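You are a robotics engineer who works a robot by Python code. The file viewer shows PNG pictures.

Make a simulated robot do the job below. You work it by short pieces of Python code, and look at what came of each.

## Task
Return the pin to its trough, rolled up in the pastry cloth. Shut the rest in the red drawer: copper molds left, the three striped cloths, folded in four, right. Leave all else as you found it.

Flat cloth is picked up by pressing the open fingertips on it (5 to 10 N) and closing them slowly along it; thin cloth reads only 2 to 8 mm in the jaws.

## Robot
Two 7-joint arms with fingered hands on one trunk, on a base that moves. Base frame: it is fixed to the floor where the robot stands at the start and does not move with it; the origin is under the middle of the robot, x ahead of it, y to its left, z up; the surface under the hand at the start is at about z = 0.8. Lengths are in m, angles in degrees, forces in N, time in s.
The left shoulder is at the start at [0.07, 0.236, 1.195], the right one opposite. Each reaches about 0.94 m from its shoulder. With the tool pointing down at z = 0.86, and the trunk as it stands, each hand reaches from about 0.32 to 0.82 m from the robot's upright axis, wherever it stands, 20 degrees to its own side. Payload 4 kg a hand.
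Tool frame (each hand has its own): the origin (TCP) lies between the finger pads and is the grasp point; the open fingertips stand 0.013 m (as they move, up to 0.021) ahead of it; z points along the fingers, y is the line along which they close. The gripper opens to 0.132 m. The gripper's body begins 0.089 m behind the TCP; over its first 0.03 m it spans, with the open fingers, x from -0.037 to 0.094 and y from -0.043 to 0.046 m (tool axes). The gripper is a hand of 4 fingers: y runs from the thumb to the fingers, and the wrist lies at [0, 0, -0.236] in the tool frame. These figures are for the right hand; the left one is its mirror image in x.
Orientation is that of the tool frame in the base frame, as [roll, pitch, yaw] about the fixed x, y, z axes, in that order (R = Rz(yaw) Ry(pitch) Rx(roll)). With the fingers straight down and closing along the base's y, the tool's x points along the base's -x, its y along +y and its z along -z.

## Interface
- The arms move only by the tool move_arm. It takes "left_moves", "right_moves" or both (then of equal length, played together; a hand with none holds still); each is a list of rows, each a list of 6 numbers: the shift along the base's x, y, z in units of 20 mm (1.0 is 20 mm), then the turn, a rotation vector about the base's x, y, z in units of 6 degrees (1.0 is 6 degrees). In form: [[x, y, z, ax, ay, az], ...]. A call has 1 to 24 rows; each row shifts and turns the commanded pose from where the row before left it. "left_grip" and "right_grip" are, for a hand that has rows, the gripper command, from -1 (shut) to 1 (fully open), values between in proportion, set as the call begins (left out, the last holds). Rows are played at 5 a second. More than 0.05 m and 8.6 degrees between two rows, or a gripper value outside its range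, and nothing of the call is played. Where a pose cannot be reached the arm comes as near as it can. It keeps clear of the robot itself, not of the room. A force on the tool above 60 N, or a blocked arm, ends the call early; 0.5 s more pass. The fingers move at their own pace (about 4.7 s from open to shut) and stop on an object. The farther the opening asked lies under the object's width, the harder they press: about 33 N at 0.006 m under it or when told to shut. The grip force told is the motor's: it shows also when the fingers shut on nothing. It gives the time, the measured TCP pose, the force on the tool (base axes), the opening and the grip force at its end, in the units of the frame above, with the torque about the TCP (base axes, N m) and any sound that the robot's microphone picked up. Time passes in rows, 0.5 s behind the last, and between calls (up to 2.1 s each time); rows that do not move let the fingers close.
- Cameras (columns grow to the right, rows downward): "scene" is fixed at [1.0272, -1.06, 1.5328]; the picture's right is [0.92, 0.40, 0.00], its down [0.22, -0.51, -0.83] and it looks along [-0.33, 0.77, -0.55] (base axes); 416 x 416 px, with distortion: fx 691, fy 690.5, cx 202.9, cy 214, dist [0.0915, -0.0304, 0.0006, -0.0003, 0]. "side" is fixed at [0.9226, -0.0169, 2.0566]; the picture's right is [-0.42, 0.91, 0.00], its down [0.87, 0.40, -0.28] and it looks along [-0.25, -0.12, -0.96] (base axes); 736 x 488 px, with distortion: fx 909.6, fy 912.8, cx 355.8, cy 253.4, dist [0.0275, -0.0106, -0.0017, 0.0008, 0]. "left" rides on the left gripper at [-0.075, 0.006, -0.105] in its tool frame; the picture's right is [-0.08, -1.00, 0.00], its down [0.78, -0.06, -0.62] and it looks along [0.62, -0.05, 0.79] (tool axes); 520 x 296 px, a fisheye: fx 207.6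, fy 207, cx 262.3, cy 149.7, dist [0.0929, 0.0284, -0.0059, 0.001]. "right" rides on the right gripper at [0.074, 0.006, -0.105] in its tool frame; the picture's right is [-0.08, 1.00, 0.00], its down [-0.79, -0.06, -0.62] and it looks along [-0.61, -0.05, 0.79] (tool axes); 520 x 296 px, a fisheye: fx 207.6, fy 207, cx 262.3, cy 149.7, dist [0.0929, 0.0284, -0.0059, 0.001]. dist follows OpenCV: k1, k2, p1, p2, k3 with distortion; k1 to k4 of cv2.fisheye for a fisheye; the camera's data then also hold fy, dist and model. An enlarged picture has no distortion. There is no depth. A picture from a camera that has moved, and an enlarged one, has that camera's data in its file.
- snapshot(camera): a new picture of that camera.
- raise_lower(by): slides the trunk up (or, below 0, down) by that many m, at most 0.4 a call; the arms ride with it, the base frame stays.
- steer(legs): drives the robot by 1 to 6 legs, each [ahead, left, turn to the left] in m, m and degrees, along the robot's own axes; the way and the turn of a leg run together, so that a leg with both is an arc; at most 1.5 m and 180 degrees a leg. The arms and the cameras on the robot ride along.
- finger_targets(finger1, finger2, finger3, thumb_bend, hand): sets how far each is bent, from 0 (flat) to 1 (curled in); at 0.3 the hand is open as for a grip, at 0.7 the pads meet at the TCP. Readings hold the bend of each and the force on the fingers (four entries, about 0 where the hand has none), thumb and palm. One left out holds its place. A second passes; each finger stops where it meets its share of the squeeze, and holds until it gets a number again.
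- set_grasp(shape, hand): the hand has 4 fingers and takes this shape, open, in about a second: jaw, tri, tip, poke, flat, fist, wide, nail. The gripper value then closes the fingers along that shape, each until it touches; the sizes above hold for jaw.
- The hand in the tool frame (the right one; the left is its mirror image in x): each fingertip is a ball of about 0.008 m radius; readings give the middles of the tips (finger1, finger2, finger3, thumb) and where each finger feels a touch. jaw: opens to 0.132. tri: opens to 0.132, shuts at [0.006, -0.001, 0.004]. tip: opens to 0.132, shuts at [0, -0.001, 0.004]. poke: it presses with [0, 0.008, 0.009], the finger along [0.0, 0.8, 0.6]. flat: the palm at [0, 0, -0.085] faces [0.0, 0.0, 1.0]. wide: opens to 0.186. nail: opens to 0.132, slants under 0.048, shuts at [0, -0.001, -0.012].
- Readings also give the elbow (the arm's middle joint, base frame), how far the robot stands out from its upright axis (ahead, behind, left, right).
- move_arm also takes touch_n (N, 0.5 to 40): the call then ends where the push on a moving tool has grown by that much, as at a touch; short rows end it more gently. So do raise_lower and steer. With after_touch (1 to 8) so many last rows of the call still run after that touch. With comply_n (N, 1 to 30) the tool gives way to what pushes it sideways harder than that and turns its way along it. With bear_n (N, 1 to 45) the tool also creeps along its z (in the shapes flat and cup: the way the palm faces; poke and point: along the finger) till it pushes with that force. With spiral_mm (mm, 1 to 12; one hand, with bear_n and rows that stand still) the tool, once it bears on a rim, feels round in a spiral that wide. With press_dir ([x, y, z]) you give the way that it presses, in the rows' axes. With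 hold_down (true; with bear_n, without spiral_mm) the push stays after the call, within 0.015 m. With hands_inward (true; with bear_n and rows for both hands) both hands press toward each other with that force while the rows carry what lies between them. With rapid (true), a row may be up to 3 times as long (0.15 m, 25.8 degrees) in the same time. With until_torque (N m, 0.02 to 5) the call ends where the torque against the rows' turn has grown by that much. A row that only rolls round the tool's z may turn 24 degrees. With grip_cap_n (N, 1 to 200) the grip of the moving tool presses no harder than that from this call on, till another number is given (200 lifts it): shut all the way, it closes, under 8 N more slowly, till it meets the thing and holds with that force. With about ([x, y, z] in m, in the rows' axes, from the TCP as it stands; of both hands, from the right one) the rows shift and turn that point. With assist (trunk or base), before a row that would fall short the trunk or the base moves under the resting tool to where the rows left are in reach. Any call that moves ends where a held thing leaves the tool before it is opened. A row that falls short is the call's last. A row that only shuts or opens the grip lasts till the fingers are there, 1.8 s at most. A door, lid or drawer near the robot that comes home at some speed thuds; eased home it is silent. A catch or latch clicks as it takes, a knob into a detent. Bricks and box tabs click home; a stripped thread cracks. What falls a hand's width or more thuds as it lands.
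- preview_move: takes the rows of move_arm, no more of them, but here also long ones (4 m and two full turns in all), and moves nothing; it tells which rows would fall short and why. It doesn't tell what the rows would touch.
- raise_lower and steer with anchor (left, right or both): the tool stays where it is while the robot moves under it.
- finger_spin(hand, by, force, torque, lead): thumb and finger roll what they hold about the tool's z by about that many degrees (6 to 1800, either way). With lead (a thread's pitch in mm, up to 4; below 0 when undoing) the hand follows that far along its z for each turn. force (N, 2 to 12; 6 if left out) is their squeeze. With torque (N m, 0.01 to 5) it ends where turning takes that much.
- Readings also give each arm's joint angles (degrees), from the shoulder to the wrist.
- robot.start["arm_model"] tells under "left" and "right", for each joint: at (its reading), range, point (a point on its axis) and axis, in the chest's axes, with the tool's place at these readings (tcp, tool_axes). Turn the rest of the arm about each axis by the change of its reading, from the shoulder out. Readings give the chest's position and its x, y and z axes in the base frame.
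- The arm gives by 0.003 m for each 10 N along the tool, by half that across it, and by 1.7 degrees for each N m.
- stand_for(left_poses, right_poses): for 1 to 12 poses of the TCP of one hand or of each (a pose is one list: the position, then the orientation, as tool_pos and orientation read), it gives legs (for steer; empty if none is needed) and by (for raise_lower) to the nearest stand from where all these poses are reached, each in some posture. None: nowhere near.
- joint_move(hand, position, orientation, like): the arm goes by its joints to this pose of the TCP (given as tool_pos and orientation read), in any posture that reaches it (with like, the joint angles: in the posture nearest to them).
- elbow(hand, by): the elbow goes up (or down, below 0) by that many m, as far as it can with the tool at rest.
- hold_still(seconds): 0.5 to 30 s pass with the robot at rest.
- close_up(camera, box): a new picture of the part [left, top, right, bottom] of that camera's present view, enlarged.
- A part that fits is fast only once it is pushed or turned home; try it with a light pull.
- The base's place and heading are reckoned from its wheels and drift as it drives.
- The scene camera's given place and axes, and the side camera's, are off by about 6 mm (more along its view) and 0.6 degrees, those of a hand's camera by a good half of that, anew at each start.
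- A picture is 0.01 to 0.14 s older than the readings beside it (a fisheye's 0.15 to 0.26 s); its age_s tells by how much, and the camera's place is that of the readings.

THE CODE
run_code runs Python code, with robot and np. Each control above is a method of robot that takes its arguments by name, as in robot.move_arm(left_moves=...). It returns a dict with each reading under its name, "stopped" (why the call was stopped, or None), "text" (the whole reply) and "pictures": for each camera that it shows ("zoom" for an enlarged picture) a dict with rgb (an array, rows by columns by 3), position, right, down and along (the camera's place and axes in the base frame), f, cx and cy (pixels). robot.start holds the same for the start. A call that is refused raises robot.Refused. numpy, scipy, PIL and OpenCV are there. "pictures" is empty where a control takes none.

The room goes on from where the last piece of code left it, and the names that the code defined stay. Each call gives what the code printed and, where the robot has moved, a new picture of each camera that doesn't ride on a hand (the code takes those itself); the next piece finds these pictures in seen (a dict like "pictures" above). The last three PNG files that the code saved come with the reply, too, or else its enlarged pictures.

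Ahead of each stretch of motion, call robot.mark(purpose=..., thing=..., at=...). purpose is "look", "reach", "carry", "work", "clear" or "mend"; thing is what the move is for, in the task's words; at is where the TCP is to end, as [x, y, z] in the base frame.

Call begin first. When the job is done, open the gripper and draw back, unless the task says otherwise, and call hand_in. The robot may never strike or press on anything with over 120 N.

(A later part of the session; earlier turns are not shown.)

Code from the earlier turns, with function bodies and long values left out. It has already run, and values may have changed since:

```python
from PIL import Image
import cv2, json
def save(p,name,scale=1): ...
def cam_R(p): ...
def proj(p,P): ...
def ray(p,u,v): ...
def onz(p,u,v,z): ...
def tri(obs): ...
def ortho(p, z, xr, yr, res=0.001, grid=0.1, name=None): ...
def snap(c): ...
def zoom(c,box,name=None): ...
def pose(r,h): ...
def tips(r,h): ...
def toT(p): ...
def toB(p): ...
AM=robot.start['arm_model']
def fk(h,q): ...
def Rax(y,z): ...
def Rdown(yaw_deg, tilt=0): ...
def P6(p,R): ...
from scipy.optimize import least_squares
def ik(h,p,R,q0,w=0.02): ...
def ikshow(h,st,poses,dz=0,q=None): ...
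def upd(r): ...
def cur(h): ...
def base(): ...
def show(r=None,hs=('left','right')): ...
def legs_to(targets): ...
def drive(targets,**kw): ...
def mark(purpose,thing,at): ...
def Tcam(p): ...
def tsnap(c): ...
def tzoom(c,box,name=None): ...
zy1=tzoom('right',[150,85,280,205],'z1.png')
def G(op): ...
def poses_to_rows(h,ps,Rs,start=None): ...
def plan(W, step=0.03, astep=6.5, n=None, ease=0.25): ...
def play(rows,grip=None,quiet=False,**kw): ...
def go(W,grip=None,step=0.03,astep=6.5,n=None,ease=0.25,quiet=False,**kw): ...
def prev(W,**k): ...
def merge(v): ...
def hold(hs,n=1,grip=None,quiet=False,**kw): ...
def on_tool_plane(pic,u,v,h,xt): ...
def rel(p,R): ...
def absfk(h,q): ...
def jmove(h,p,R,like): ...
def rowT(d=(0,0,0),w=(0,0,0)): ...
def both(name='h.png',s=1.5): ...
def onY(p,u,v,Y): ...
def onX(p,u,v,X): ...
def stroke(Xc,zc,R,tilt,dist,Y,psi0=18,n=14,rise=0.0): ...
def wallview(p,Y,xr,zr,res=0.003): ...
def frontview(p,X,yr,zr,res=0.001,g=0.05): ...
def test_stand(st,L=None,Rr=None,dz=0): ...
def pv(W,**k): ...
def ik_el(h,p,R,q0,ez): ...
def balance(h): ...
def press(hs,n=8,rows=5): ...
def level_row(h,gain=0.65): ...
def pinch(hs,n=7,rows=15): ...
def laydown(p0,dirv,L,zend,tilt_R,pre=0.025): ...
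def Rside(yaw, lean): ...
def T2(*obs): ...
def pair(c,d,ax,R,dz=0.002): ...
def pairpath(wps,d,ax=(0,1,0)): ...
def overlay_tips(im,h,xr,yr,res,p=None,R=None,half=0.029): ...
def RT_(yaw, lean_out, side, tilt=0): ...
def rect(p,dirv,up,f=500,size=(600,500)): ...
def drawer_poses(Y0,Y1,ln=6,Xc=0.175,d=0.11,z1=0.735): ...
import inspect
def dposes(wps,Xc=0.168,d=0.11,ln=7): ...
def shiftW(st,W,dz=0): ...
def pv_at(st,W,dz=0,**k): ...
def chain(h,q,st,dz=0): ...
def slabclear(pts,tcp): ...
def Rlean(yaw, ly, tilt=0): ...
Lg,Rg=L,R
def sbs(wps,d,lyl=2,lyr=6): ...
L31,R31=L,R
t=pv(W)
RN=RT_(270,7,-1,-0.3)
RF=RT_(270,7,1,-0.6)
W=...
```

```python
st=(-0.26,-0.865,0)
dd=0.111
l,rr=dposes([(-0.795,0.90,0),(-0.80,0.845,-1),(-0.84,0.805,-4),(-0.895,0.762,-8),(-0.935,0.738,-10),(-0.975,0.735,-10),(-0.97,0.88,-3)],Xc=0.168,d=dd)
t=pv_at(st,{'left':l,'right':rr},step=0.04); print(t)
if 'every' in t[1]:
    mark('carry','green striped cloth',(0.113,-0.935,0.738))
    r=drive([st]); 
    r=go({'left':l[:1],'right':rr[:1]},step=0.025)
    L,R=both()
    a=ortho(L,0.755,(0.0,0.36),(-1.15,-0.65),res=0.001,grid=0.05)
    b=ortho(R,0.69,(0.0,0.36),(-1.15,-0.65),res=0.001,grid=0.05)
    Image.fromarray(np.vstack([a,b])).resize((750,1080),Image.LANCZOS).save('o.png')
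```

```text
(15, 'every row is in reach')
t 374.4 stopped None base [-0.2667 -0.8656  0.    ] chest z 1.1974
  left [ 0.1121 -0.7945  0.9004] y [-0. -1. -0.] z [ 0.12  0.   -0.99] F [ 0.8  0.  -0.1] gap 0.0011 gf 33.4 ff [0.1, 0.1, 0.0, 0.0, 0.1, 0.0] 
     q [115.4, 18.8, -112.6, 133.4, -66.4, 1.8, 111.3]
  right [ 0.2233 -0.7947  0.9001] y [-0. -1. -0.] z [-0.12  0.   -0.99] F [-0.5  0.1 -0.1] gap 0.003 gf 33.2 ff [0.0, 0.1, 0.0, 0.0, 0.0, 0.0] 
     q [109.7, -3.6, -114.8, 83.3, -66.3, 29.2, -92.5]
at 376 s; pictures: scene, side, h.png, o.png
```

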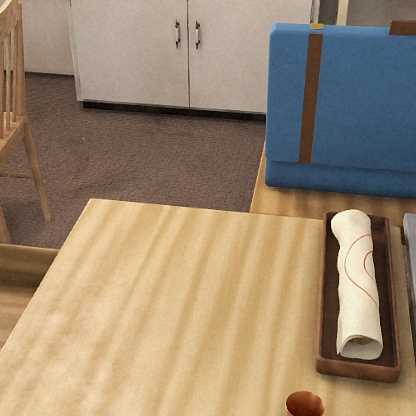

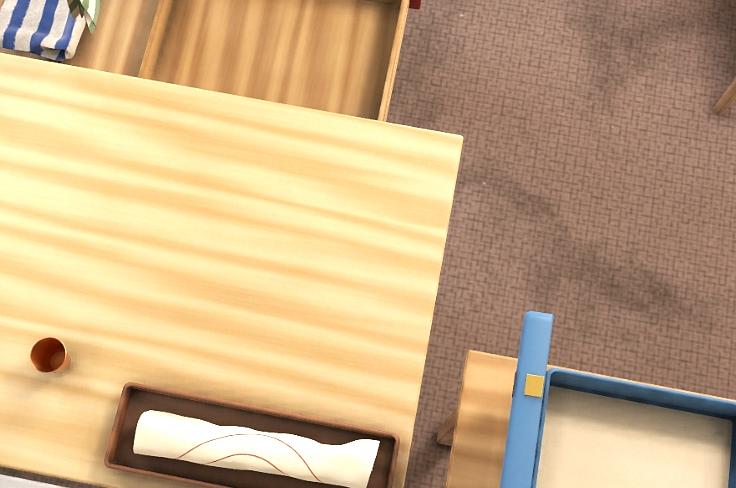

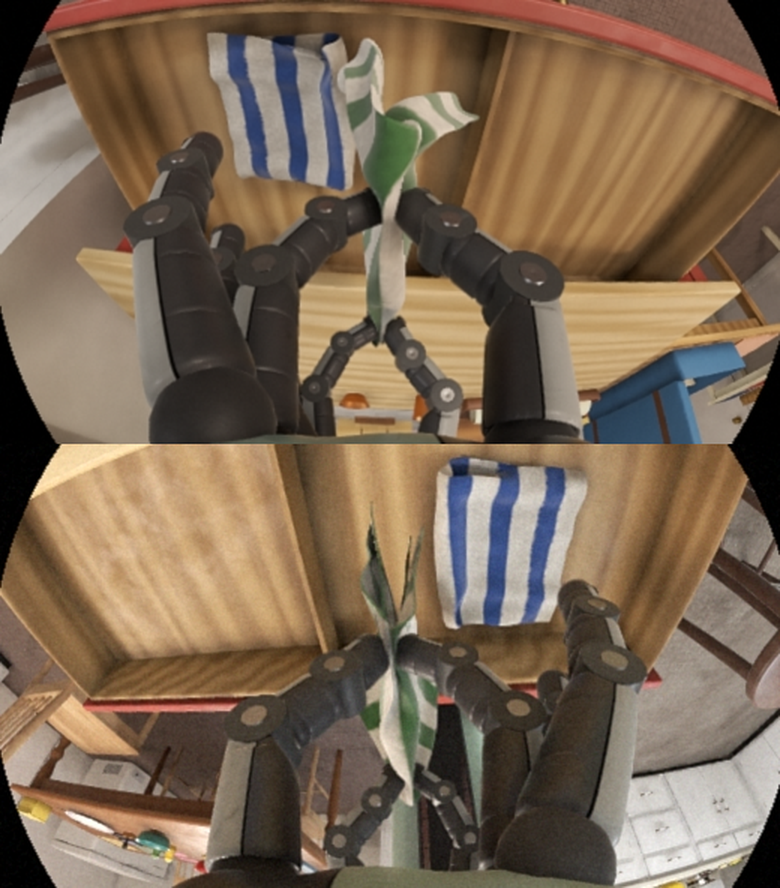

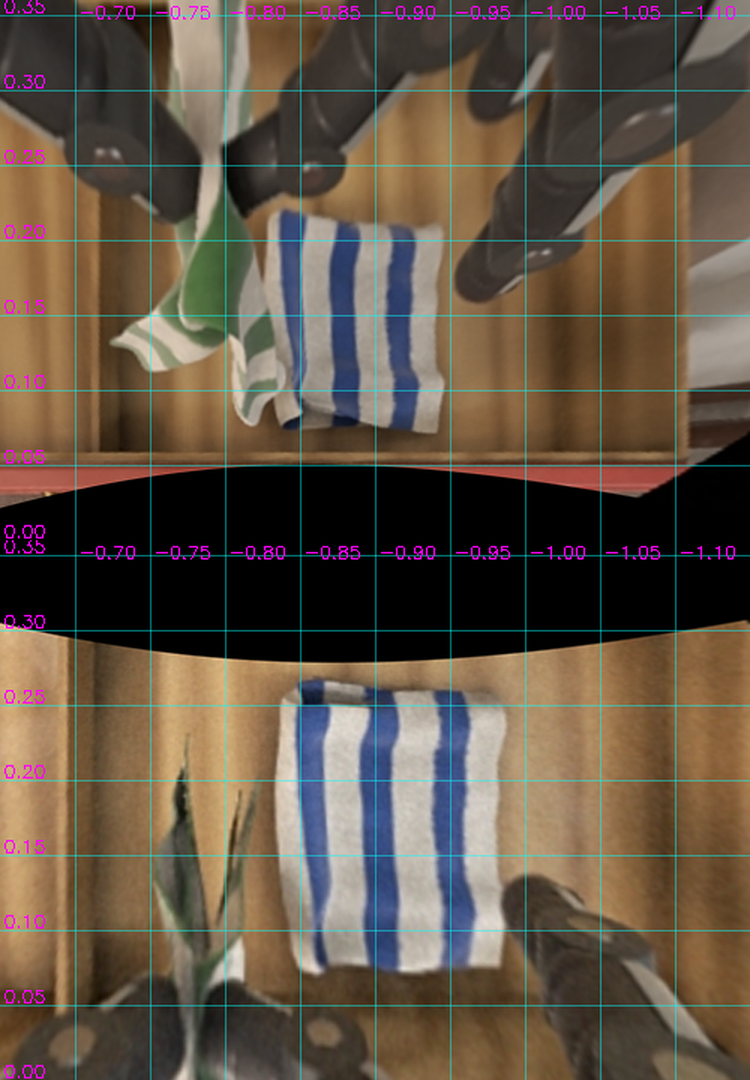

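```python
l,rr=dposes([(-0.797,0.84,-1),(-0.83,0.808,-4),(-0.885,0.768,-8),(-0.928,0.742,-10)],Xc=0.168,d=dd)
r=go({'left':l,'right':rr},step=0.016,ease=0.15)
L,R=both()
```

```text
t 382.5 stopped None base [-0.2667 -0.8656  0.    ] chest z 1.1969
  left [ 0.1127 -0.9293  0.7416] y [-0.02 -0.98  0.18] z [ 0.13 -0.18 -0.98] F [0.6 0.2 0.1] gap 0.0011 gf 33.0 ff [0.1, 0.0, 0.0, 0.0, 0.1, 0.1] 
     q [91.5, 2.0, -120.4, 111.0, -52.7, -18.8, 103.4]
  right [ 0.2237 -0.9279  0.7425] y [ 0.02 -0.98  0.17] z [-0.12 -0.17 -0.98] F [-0.2  0.1 -0.2] gap 0.003 gf 33.2 ff [0.0, 0.1, 0.0, 0.1, 0.0, 0.0] 
     q [95.8, 2.0, -127.8, 84.0, -64.1, 14.8, -99.7]
at 383 s; pictures: scene, side, h.png
```

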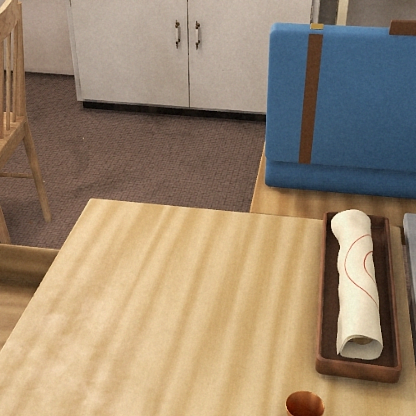

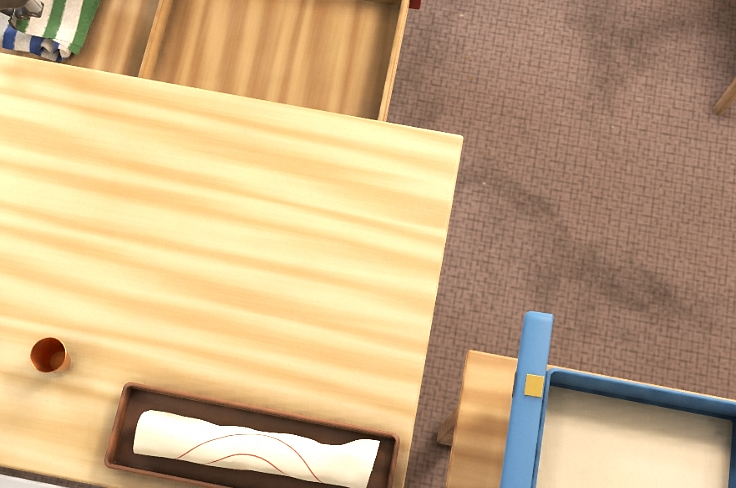

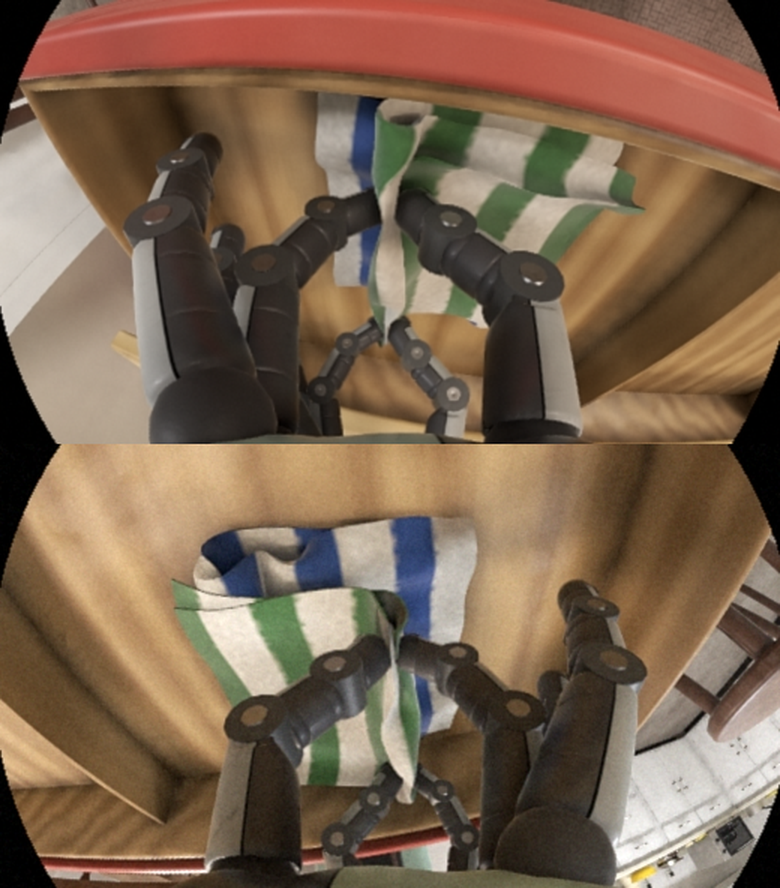

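```python
l,rr=dposes([(-0.966,0.736,-10)],Xc=0.167,d=dd)
r=go({'left':l,'right':rr},n=6,ease=0,grip={'left':G(0.032),'right':G(0.032)},quiet=True)
mark('clear','green striped cloth',(0.11,-0.96,0.90))
l,rr=dposes([(-0.975,0.77,-10),(-0.96,0.90,-3)],Xc=0.167,d=dd)
r=go({'left':l,'right':rr},step=0.025)
L,R=both()
a=ortho(L,0.70,(0.0,0.36),(-1.15,-0.65),res=0.001,grid=0.05)
b=ortho(R,0.70,(0.0,0.36),(-1.15,-0.65),res=0.001,grid=0.05)
Image.fromarray(np.vstack([a,b])).resize((750,1080),Image.LANCZOS).save('o.png')
```

```text
t 387.3 stopped None base [-0.2667 -0.8656  0.    ] chest z 1.1968
  left [ 0.1114 -0.9593  0.9004] y [-0.01 -1.    0.05] z [ 0.12 -0.05 -0.99] F [0.5 0.2 0.1] gap 0.0315 gf 0.1 ff [0.0, 0.0, 0.1, 0.0, 0.0, 0.1] 
     q [109.8, -4.0, -103.9, 112.4, -68.8, 4.9, 116.0]
  right [ 0.2227 -0.9588  0.9001] y [ 0.   -1.    0.06] z [-0.12 -0.06 -0.99] F [0.2 0.1 0.1] gap 0.0315 gf 0.0 ff [0.0, 0.1, 0.0, 0.1, 0.0, 0.0] 
     q [112.0, 17.8, -117.5, 100.8, -70.9, 22.8, -99.8]
at 387 s; pictures: scene, side, h.png, o.png
```

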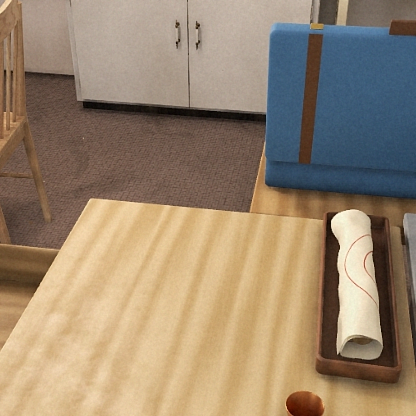

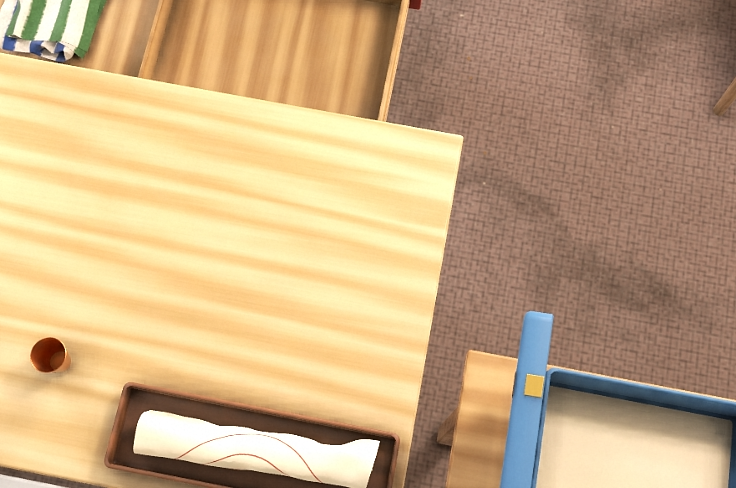

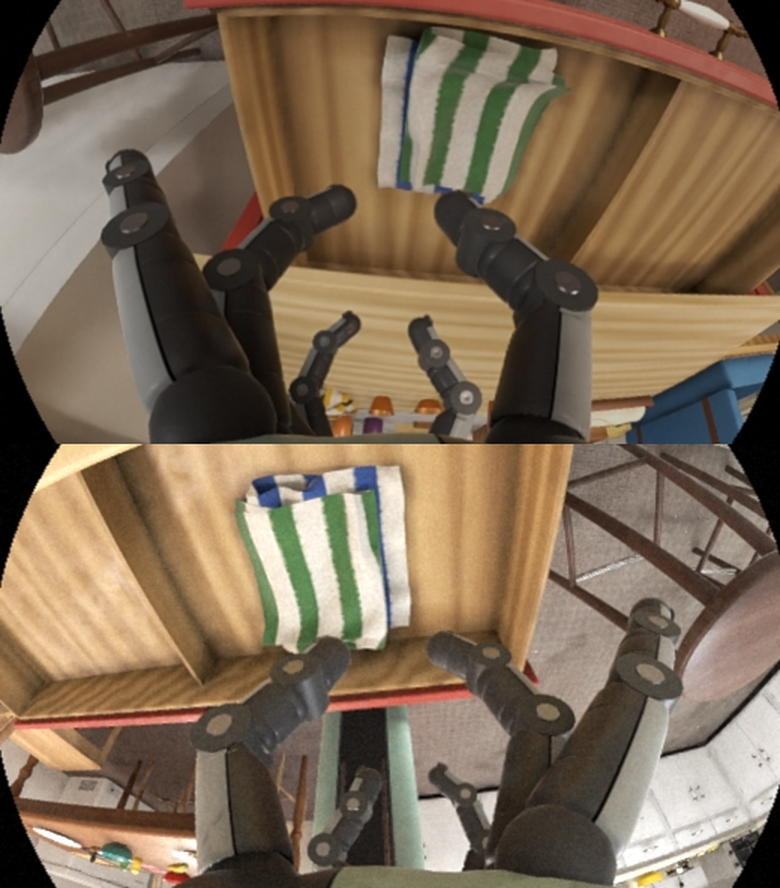

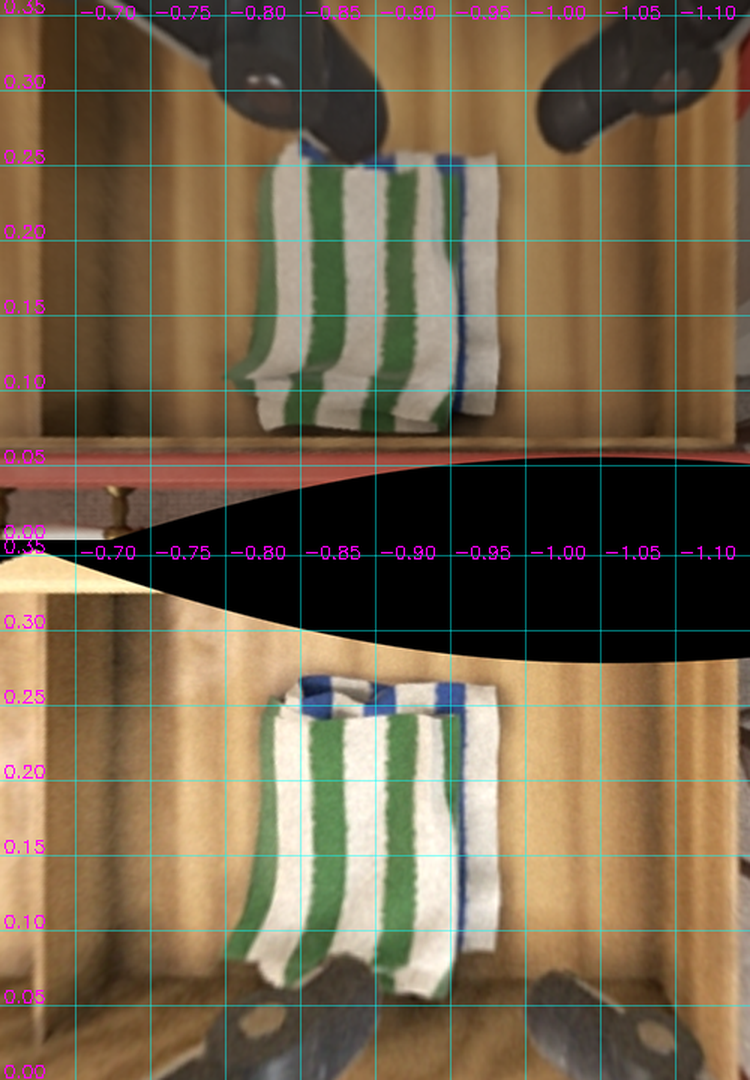

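```python
ims=[ortho(p,0.815,(0.68,0.98),(-1.25,-0.92),res=0.0006,grid=0.05) for p in (Lg,Rg,R31,Tcam(zy1) if 'Tz' not in zy1 else zy1)]
Image.fromarray(np.vstack([np.hstack(ims[:2]),np.hstack(ims[2:])])).save('o.png')
Image.fromarray(zy1['rgb']).save('zy.png'); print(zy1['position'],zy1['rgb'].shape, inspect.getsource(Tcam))
```

```text
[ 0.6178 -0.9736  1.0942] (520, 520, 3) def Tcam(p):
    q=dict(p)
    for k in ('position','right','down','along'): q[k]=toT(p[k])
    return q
at 387 s; pictures: o.png, zy.png
```

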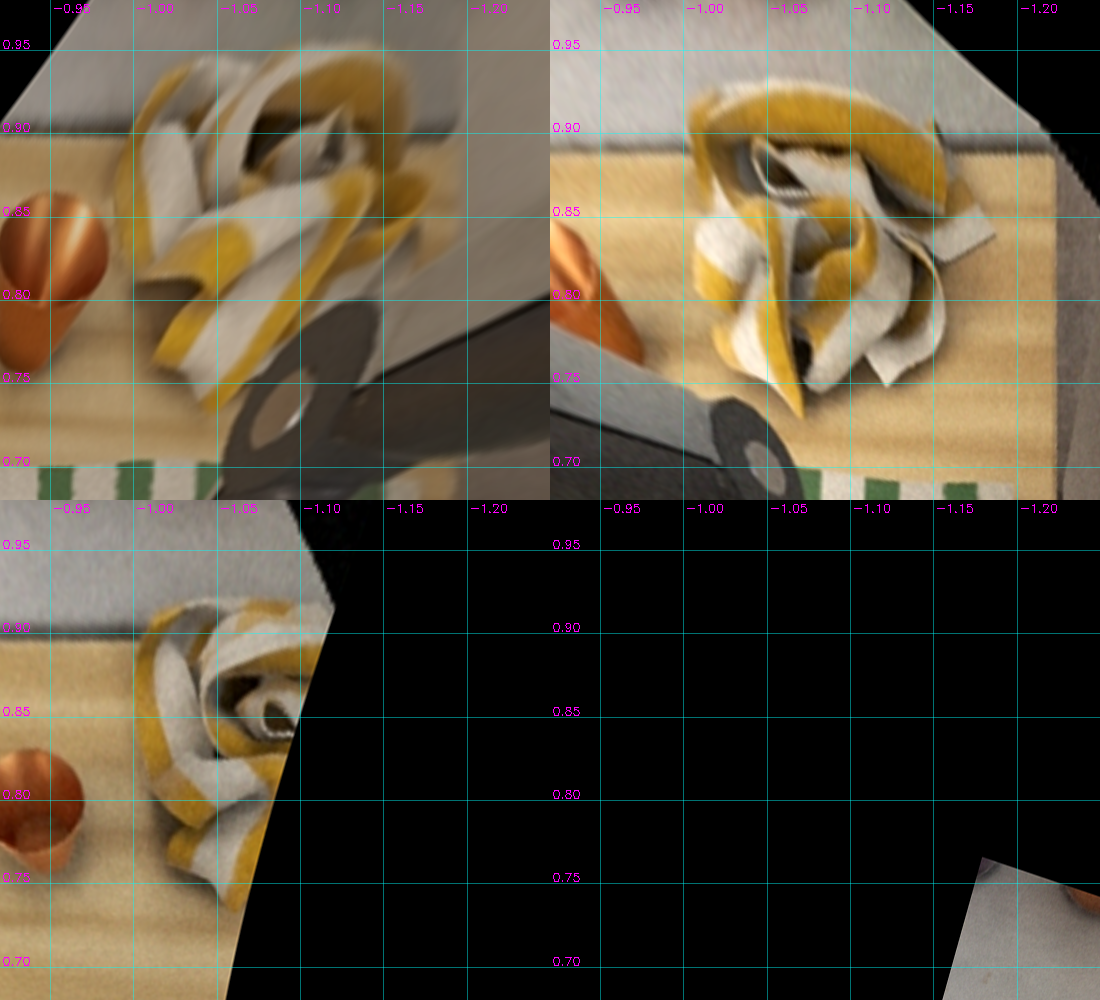

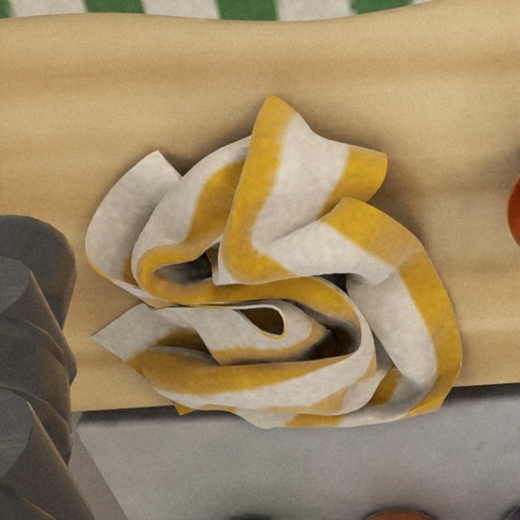

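```python
def crop(p,c,half=60,s=5):
    u,v=proj(p,np.array(c)); u=int(round(u)); v=int(round(v))
    im=np.pad(p['rgb'],((200,200),(200,200),(0,0)))[v+200-half:v+200+half,u+200-half:u+200+half]
    return cv2.resize(im,None,fx=s,fy=s,interpolation=cv2.INTER_CUBIC),(u-half,v-half)
def ring(c,r,z,n=40):
    a=np.linspace(0,2*np.pi,n,endpoint=False); return np.stack([c[0]+r*np.cos(a),c[1]+r*np.sin(a),np.full(n,z)],1)
def moldview(M,pics,half=36,s=5):
    rows=[]
    for (x,y,r0,r1,h),ps in zip(M,pics):
        row=[]
        for p in ps:
            im,o=crop(p,(x,y,0.799+h/2),half,s); im=im.copy()
            for rr_,z,col in ((r0,0.799,(0,255,0)),(r1,0.799+h,(0,0,255))):
                for u,v in proj(p,ring((x,y),rr_,z)): cv2.circle(im,(int((u-o[0]+0.5)*s),int((v-o[1]+0.5)*s)),1,col,-1)
            row.append(im)
        rows.append(np.hstack(row))
    Image.fromarray(np.vstack(rows)).save('m.png')
sdn=tsnap('side'); scn=tsnap('scene')
M=[(0.772,-0.68,0.016,0.024,0.06),(0.775,-0.82,0.018,0.03,0.03),(0.785,-0.94,0.017,0.028,0.05)]
moldview(M,[(L31,sdn,scn),(L31,R31,Lg),(R31,Lg,Rg)])
```

```text
at 387 s; pictures: m.png
```

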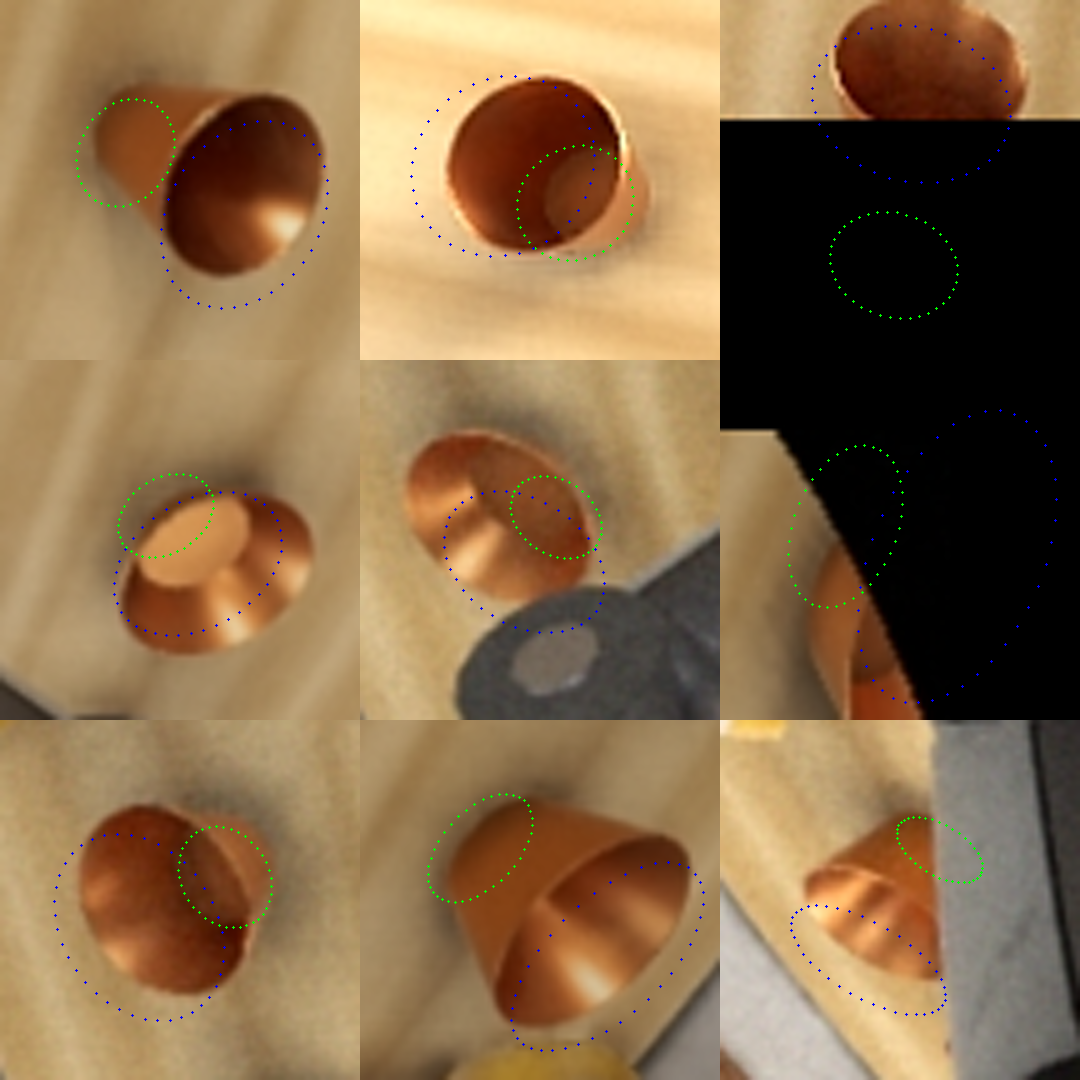

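```python
pics=[(L31,sdn,scn),(L31,R31,Lg),(R31,Lg,Rg)]
obs=[
 [(0,[(265,95),(322,150),(310,210),(270,260),(222,275),(175,250),(165,210),(185,150),(225,108)],[(96,130),(105,97),(135,83),(105,170)]),
  (1,[(540,77),(590,92),(620,150),(605,215),(530,251),(470,228),(447,170),(475,105)],[(650,195),(635,235),(600,252)])],
 [(0,[(240,492),(290,505),(314,550),(290,605),(240,643),(185,655),(135,635),(121,595),(140,550),(190,507)],[(250,520),(225,567),(175,587),(143,565)]),
  (1,[(475,431),(425,447),(405,490),(425,550),(475,592),(590,560),(580,500),(530,450)],[(470,470),(490,515),(530,550),(575,557)])],
 [(0,[(150,805),(100,828),(79,880),(100,945),(150,985),(195,994),(238,965),(248,915),(220,855),(190,820)],[(272,865),(255,825),(215,813)]),
  (1,[(665,837),(690,870),(665,935),(600,1000),(535,1025),(497,990),(515,935),(560,888),(620,847)],[(452,880),(475,830),(530,800)])]]
M2=[]
for i,(m,ob) in enumerate(zip(M,obs)):
    def res(x):
        out=[]
        for j,rim,bs in ob:
            p=pics[i][j]; _,o=crop(p,(m[0],m[1],0.799+m[4]/2),36,5)
            for pts,rr_,z in ((rim,x[3],0.799+x[4]),(bs,x[2],0.800)):
                c=proj(p,ring(x[:2],rr_,z,400))
                for u,v in pts:
                    q=np.array([(u-360*j)/5-0.5+o[0],(v-360*i)/5-0.5+o[1]]); out.append(np.linalg.norm(c-q,axis=1).min())
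        return out
    s=least_squares(res,np.array(m)+[0.005,0,0,0,-0.005],x_scale=0.01,diff_step=None); M2.append(tuple(s.x)); print(np.round(s.x,4),np.round(np.sqrt(np.mean(s.fun**2)),2))
moldview(M2,pics)
```

```text
[ 0.7701 -0.673   0.0135  0.0229  0.0579] 0.52
[ 0.7879 -0.8293  0.022   0.0363  0.0209] 1.57
[ 0.7863 -0.9418  0.0178  0.029   0.0397] 2.26
at 387 s; pictures: m.png
```

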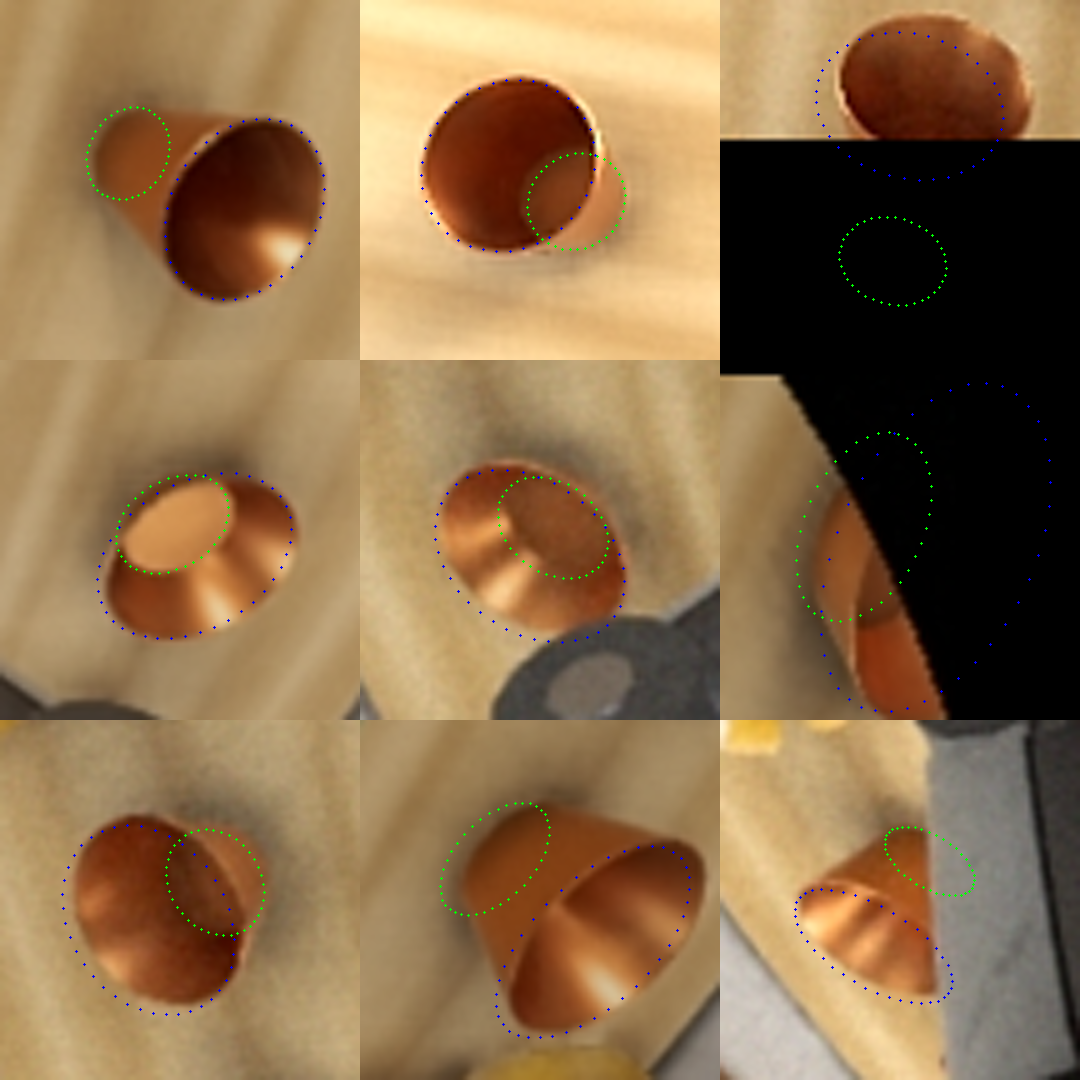

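```python
qn=[110,20,-118,100,-68,18,-10]
def iktest(h,st,p,R,dz=0,q0=qn):
    q,e,a=ik(h,np.array(p)-np.array([st[0],st[1],1.1945+dz]),R,q0)
    rg=np.array(AM[h]['range']); mg=np.minimum(q-rg[:,0],rg[:,1]-q).min()
    return q,round(e,1),round(a,1),round(mg,1)
st=(0.035,-0.81)
for yaw in (180,210,150):
  for tl in (0,5,10,15,20):
    a=iktest('left',st,(0.77,-0.673,0.84),Rdown(yaw,tl)); b=iktest('right',st,(0.786,-0.942,0.828),Rdown(360-yaw,tl))
    print(yaw,tl,np.round(a[0]),a[1:],np.round(b[0]),b[1:])
```

```text
180 0 [  92.   -7. -147.   24.  -59.   51.  -44.] (np.float64(9.0), np.float64(1.8), np.float64(0.0)) [  91.   -7. -147.   22.  -56.   50.  -43.] (np.float64(17.2), np.float64(3.4), np.float64(0.0))
180 5 [  97.   -4. -147.   37.  -49.   44.  -34.] (np.float64(0.0), np.float64(0.0), np.float64(0.0)) [  90.   -8. -147.   21.  -54.   48.  -42.] (np.float64(4.9), np.float64(1.0), np.float64(0.0))
180 10 [ 100.    2. -139.   48.  -50.   30.  -33.] (np.float64(0.0), np.float64(0.0), np.float64(8.2)) [  97.   -2. -146.   40.  -44.   37.  -30.] (np.float64(0.0), np.float64(0.0), np.float64(0.9))
180 15 [ 101.    7. -133.   57.  -50.   19.  -32.] (np.float64(0.0), np.float64(0.0), np.float64(14.1)) [  98.    4. -136.   49.  -48.   23.  -33.] (np.float64(0.0), np.float64(0.0), np.float64(10.6))
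180 20 [ 102.   11. -130.   65.  -48.    9.  -30.] (np.float64(0.0), np.float64(0.0), np.float64(16.6)) [  99.    8. -132.   58.  -46.   12.  -31.] (np.float64(0.0), np.float64(0.0), np.float64(14.7))
210 0 [  92.   -7. -147.   24.  -59.   51.  -14.] (np.float64(9.0), np.float64(1.8), np.float64(0.0)) [  91.   -7. -147.   22.  -56.   50.  -13.] (np.float64(17.2), np.float64(3.4), np.float64(0.0))
210 5 [  97.   -4. -147.   36.  -50.   44.   -5.] (np.float64(0.0), np.float64(0.0), np.float64(0.3)) [  90.   -8. -147.   21.  -54.   48.  -12.] (np.float64(5.0), np.float64(1.0), np.float64(0.0))
210 10 [  98.    3. -132.   45.  -56.   26.   -9.] (np.float64(0.0), np.float64(0.0), np.float64(15.4)) [  95.   -2. -141.   37.  -51.   35.   -7.] (np.float64(0.0), np.float64(0.0), np.float64(6.5))
210 15 [  98.    9. -125.   55.  -56.   14.   -8.] (np.float64(0.0), np.float64(0.0), np.float64(21.6)) [  96.    5. -129.   47.  -54.   19.   -9.] (np.float64(0.0), np.float64(0.0), np.float64(18.3))
210 20 [  99.   13. -123.   63.  -53.    5.   -5.] (np.float64(0.0), np.float64(0.0), np.float64(23.8)) [  96.   10. -125.   56.  -52.    8.   -7.] (np.float64(0.0), np.float64(0.0), np.float64(22.3))
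150 0 [  92.   -7. -147.   24.  -59.   51.  -74.] (np.float64(9.0), np.float64(1.8), np.float64(0.0)) [  91.   -7. -147.   22.  -56.   50.  -73.] (np.float64(17.1), np.float64(3.4), np.float64(0.0))
150 5 [  97.   -4. -147.   37.  -49.   44.  -64.] (np.float64(0.0), np.float64(0.0), np.float64(0.0)) [  90.   -8. -147.   21.  -54.   48.  -72.] (np.float64(4.9), np.float64(1.0), np.float64(0.0))
150 10 [ 103.    1. -146.   51.  -42.   34.  -56.] (np.float64(0.0), np.float64(0.0), np.float64(0.9)) [  98.   -2. -147.   41.  -43.   37.  -59.] (np.float64(0.0), np.float64(0.0), np.float64(0.0))
150 15 [ 104.    5. -141.   59.  -43.   22.  -56.] (np.float64(0.0), np.float64(0.0), np.float64(6.5)) [ 101.    2. -144.   52.  -41.   26.  -56.] (np.float64(0.0), np.float64(0.0), np.float64(2.9))
150 20 [ 105.    9. -138.   66.  -42.   13.  -55.] (np.float64(0.0), np.float64(0.0), np.float64(9.1)) [ 102.    6. -140.   60.  -40.   16.  -55.] (np.float64(0.0), np.float64(0.0), np.float64(6.8))
at 387 s; pictures: none, as the robot has not moved
```

```python
st=(0.03,-0.81,0)
RLm=Rdown(270,14); RRm=Rdown(180,14)
def back(p,R,s): return np.array(p)-R.apply([0,0,s])
pL=np.array([0.770,-0.673,0.843]); pR=np.array([0.786,-0.942,0.828])
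Wm={'left':[((0.56,-0.76,0.92),Rdown(270,9)),(back(pL,RLm,0.075),RLm),(pL,RLm),(pL+[-0.02,0,0.07],RLm),((0.50,-0.70,0.90),RLm)],
    'right':[((0.66,-0.95,0.92),Rdown(225,6)),(back(pR,RRm,0.075),RRm),(pR,RRm),(pR+[-0.02,0,0.07],RRm),((0.50,-0.92,0.885),RRm)]}
print(pv_at(st,Wm,step=0.04))
for h,p,R in (('left',(0.22,-0.41,0.725),RLm),('right',(0.22,-0.61,0.71),RRm)):
    for s in ((-0.25,-0.52),(-0.3,-0.52),(-0.2,-0.55)): print(h,s,iktest(h,s,p,R))
```

```text
(30, 'every row is in reach')
left (-0.25, -0.52) (array([  85.579 ,   26.1403, -116.5695,  109.592 ,  -61.8901,  -26.648 ,   80.6189]), np.float64(0.0), np.float64(0.0), np.float64(22.1))
left (-0.3, -0.52) (array([  85.2154,   25.114 , -114.5785,  100.1996,  -60.4548,  -22.0885,   72.9403]), np.float64(0.0), np.float64(0.0), np.float64(23.5))
left (-0.2, -0.55) (array([  86.1762,   31.24  , -120.0777,  119.9441,  -61.7366,  -32.0563,   84.5954]), np.float64(0.0), np.float64(0.0), np.float64(22.3))
right (-0.25, -0.52) (array([  91.8659,   17.5455, -128.3203,  107.5599,  -52.1263,  -22.6974,   -3.8489]), np.float64(0.0), np.float64(0.0), np.float64(18.7))
right (-0.3, -0.52) (array([  92.239 ,   16.4509, -128.3482,   98.5953,  -49.8816,  -16.7105,  -10.0831]), np.float64(0.0), np.float64(0.0), np.float64(18.7))
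right (-0.2, -0.55) (array([  90.3545,   12.2196, -127.1578,  112.832 ,  -56.6437,  -26.9298,    6.8849]), np.float64(0.0), np.float64(0.0), np.float64(19.8))
at 387 s; pictures: scene, side
```

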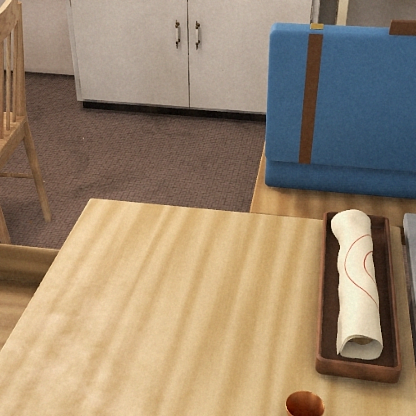

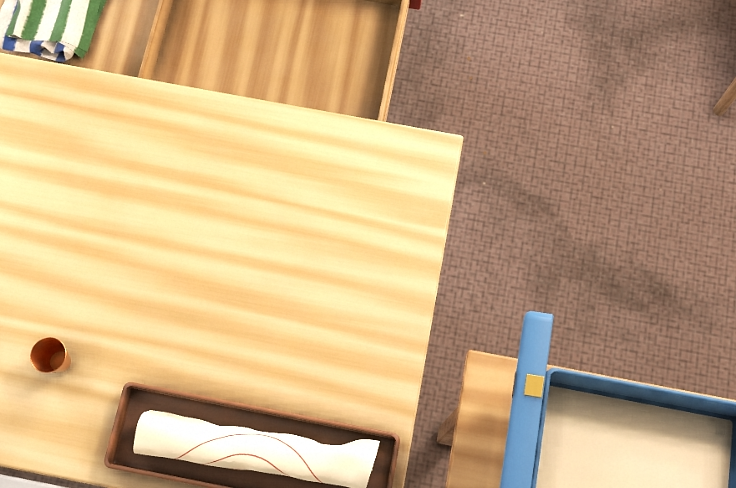

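```python
mark('reach','copper molds',pL)
upd(robot.set_grasp(shape='jaw',hand='left')); upd(robot.set_grasp(shape='jaw',hand='right'))
r=drive([st]); show()
W={h:w[:2] for h,w in Wm.items()}
t=pv(W); print(t)
if 'every' in t[1]:
    r=go(W,grip={'left':G(0.07),'right':G(0.082)})
    L,R=both()
    L32,R32=L,R
    moldview(M2,[(L,tsnap('side')),(L,R),(L,R)],half=60,s=3)
```

```text
t 392.1 stopped None base [ 0.0394 -0.8113  0.1   ] chest z 1.1968
  left [ 0.4141 -0.9046  0.9   ] y [-0.01 -1.    0.05] z [ 0.12 -0.05 -0.99] F [0.3 0.  0.3] gap 0.1319 gf 0.1 ff [0.0, 0.1, 0.0, 0.1, 0.0, 0.1] 
     q [109.8, -3.9, -103.9, 112.6, -68.8, 4.8, 116.0]
  right [ 0.5246 -0.905   0.8997] y [-0.   -1.    0.06] z [-0.12 -0.06 -0.99] F [0.3 0.2 0. ] gap 0.1319 gf 0.1 ff [0.0, 0.0, 0.0, 0.0, 0.0, 0.0] 
     q [112.0, 18.0, -117.5, 101.0, -70.9, 22.7, -99.7]
(17, 'every row is in reach')
t 396.6 stopped None base [ 0.0394 -0.8113  0.1   ] chest z 1.1966
  left [ 0.7522 -0.6723  0.9153] y [ 0. -1. -0.] z [ 0.24  0.   -0.97] F [0.2 0.1 0.1] gap 0.0695 gf 0.0 ff [0.0, 0.0, 0.0, 0.0, 0.1, 0.1] 
     q [108.7, 13.5, -124.2, 67.6, -60.3, 16.2, 56.9]
  right [ 0.7687 -0.9423  0.9009] y [-0.97 -0.   -0.24] z [ 0.24  0.   -0.97] F [-0.1  0.3  0.2] gap 0.0806 gf 0.0 ff [0.0, 0.0, 0.0, 0.0, 0.1, 0.0] 
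     q [100.5, 13.0, -111.9, 57.7, -68.6, 8.7, -42.8]
at 397 s; pictures: scene, side, h.png, m.png
```

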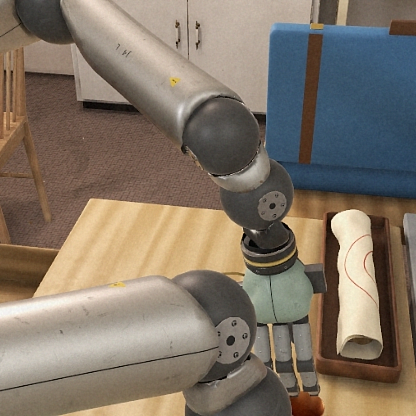

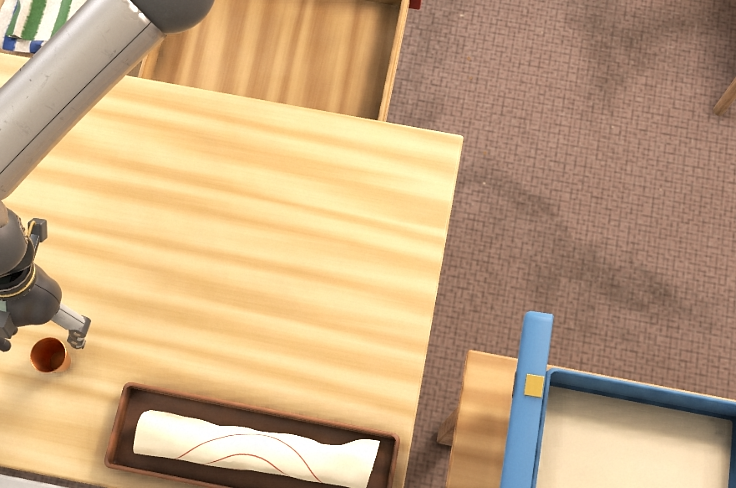

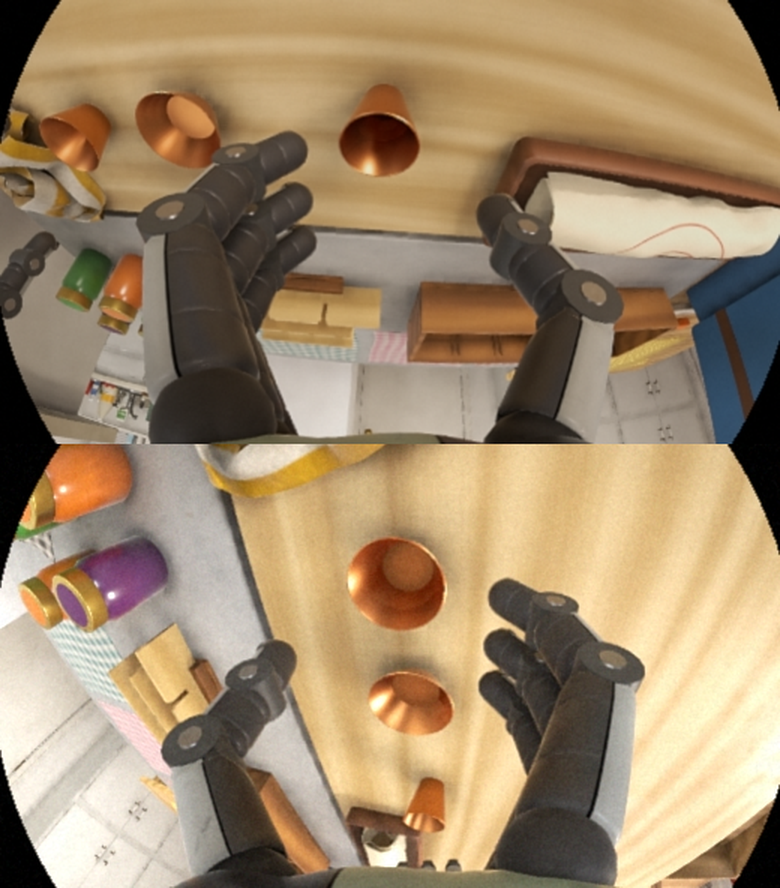

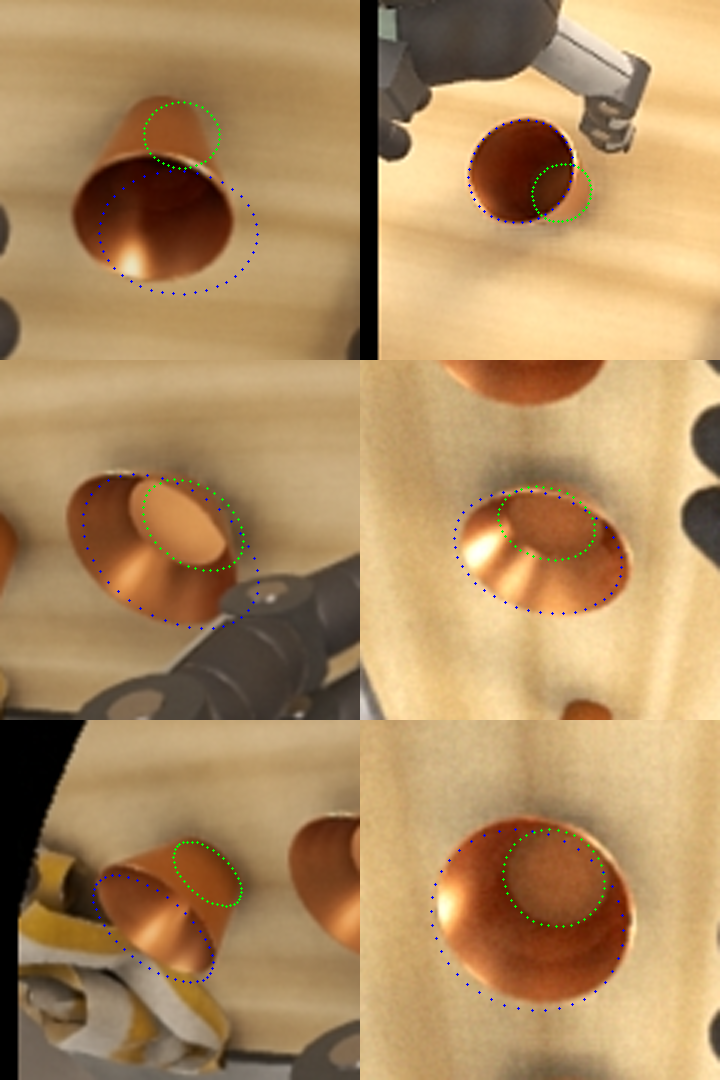

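```python
def fitmold(p,m,i,j,rim,bs,half=60,s=3,fixh=True):
    _,o=crop(p,(m[0],m[1],0.799+m[4]/2),half,s); w=2*half*s
    def res(x):
        out=[]
        for pts,rr_,z in ((rim,x[3],0.799+x[4]),(bs,x[2],0.800)):
            c=proj(p,ring(x[:2],rr_,z,600))
            for u,v in pts:
                q=np.array([(u-w*j)/s-0.5+o[0],(v-w*i)/s-0.5+o[1]]); out.append(np.linalg.norm(c-q,axis=1).min())
        return out+[(x[4]-m[4])*(1000 if fixh else 100),(x[2]-m[2])*300]
    so=least_squares(res,np.array(m),x_scale=0.01); return so.x
m1=fitmold(L,M2[0],0,0,[(155,154),(215,178),(234,218),(205,265),(155,281),(95,258),(72,215),(100,172)],[(165,96),(135,105),(195,110)])
m3=fitmold(R,M2[2],2,1,[(530,816),(600,842),(634,920),(605,980),(545,1002),(470,972),(437,905),(470,838)],[(508,880),(555,925),(604,880)])
m2=fitmold(R,M2[1],1,1,[(530,487),(600,510),(634,565),(610,603),(560,614),(490,595),(458,545),(480,503)],[(505,520),(550,558),(595,540)])
print(m1,m2,m3)
```

```text
[ 0.7655 -0.6803  0.0122  0.0227  0.0576] [ 0.785  -0.83    0.0209  0.0378  0.021 ] [ 0.7843 -0.9446  0.0177  0.0295  0.0385]
at 397 s; pictures: none, as the robot has not moved
```

```python
pL=np.array([0.7645,-0.6795,0.846]); pR=np.array([0.783,-0.9445,0.828])
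W={'left':[(back(pL,RLm,0.03),RLm),(pL,RLm)],'right':[(back(pR,RRm,0.03),RRm),(pR,RRm)]}
t=pv(W); print(t)
r=go(W,step=0.016)
L,R=both()
```

```text
(3, 'every row is in reach')
t 398.4 stopped None base [ 0.0394 -0.8113  0.1   ] chest z 1.1966
  left [ 0.7643 -0.68    0.8462] y [-0. -1. -0.] z [ 0.24 -0.   -0.97] F [0.3 0.  0.1] gap 0.0695 gf 0.1 ff [0.1, 0.0, 0.1, 0.1, 0.0, 0.0] 
     q [100.6, 10.1, -125.4, 60.3, -56.1, 13.8, 55.2]
  right [ 0.7837 -0.9441  0.8281] y [-0.97  0.   -0.24] z [ 0.24  0.   -0.97] F [-0.   0.3  0.1] gap 0.0806 gf 0.0 ff [0.1, 0.0, 0.0, 0.1, 0.0, 0.0] 
     q [92.9, 9.1, -114.8, 47.9, -62.4, 8.6, -46.3]
at 398 s; pictures: scene, side, h.png
```

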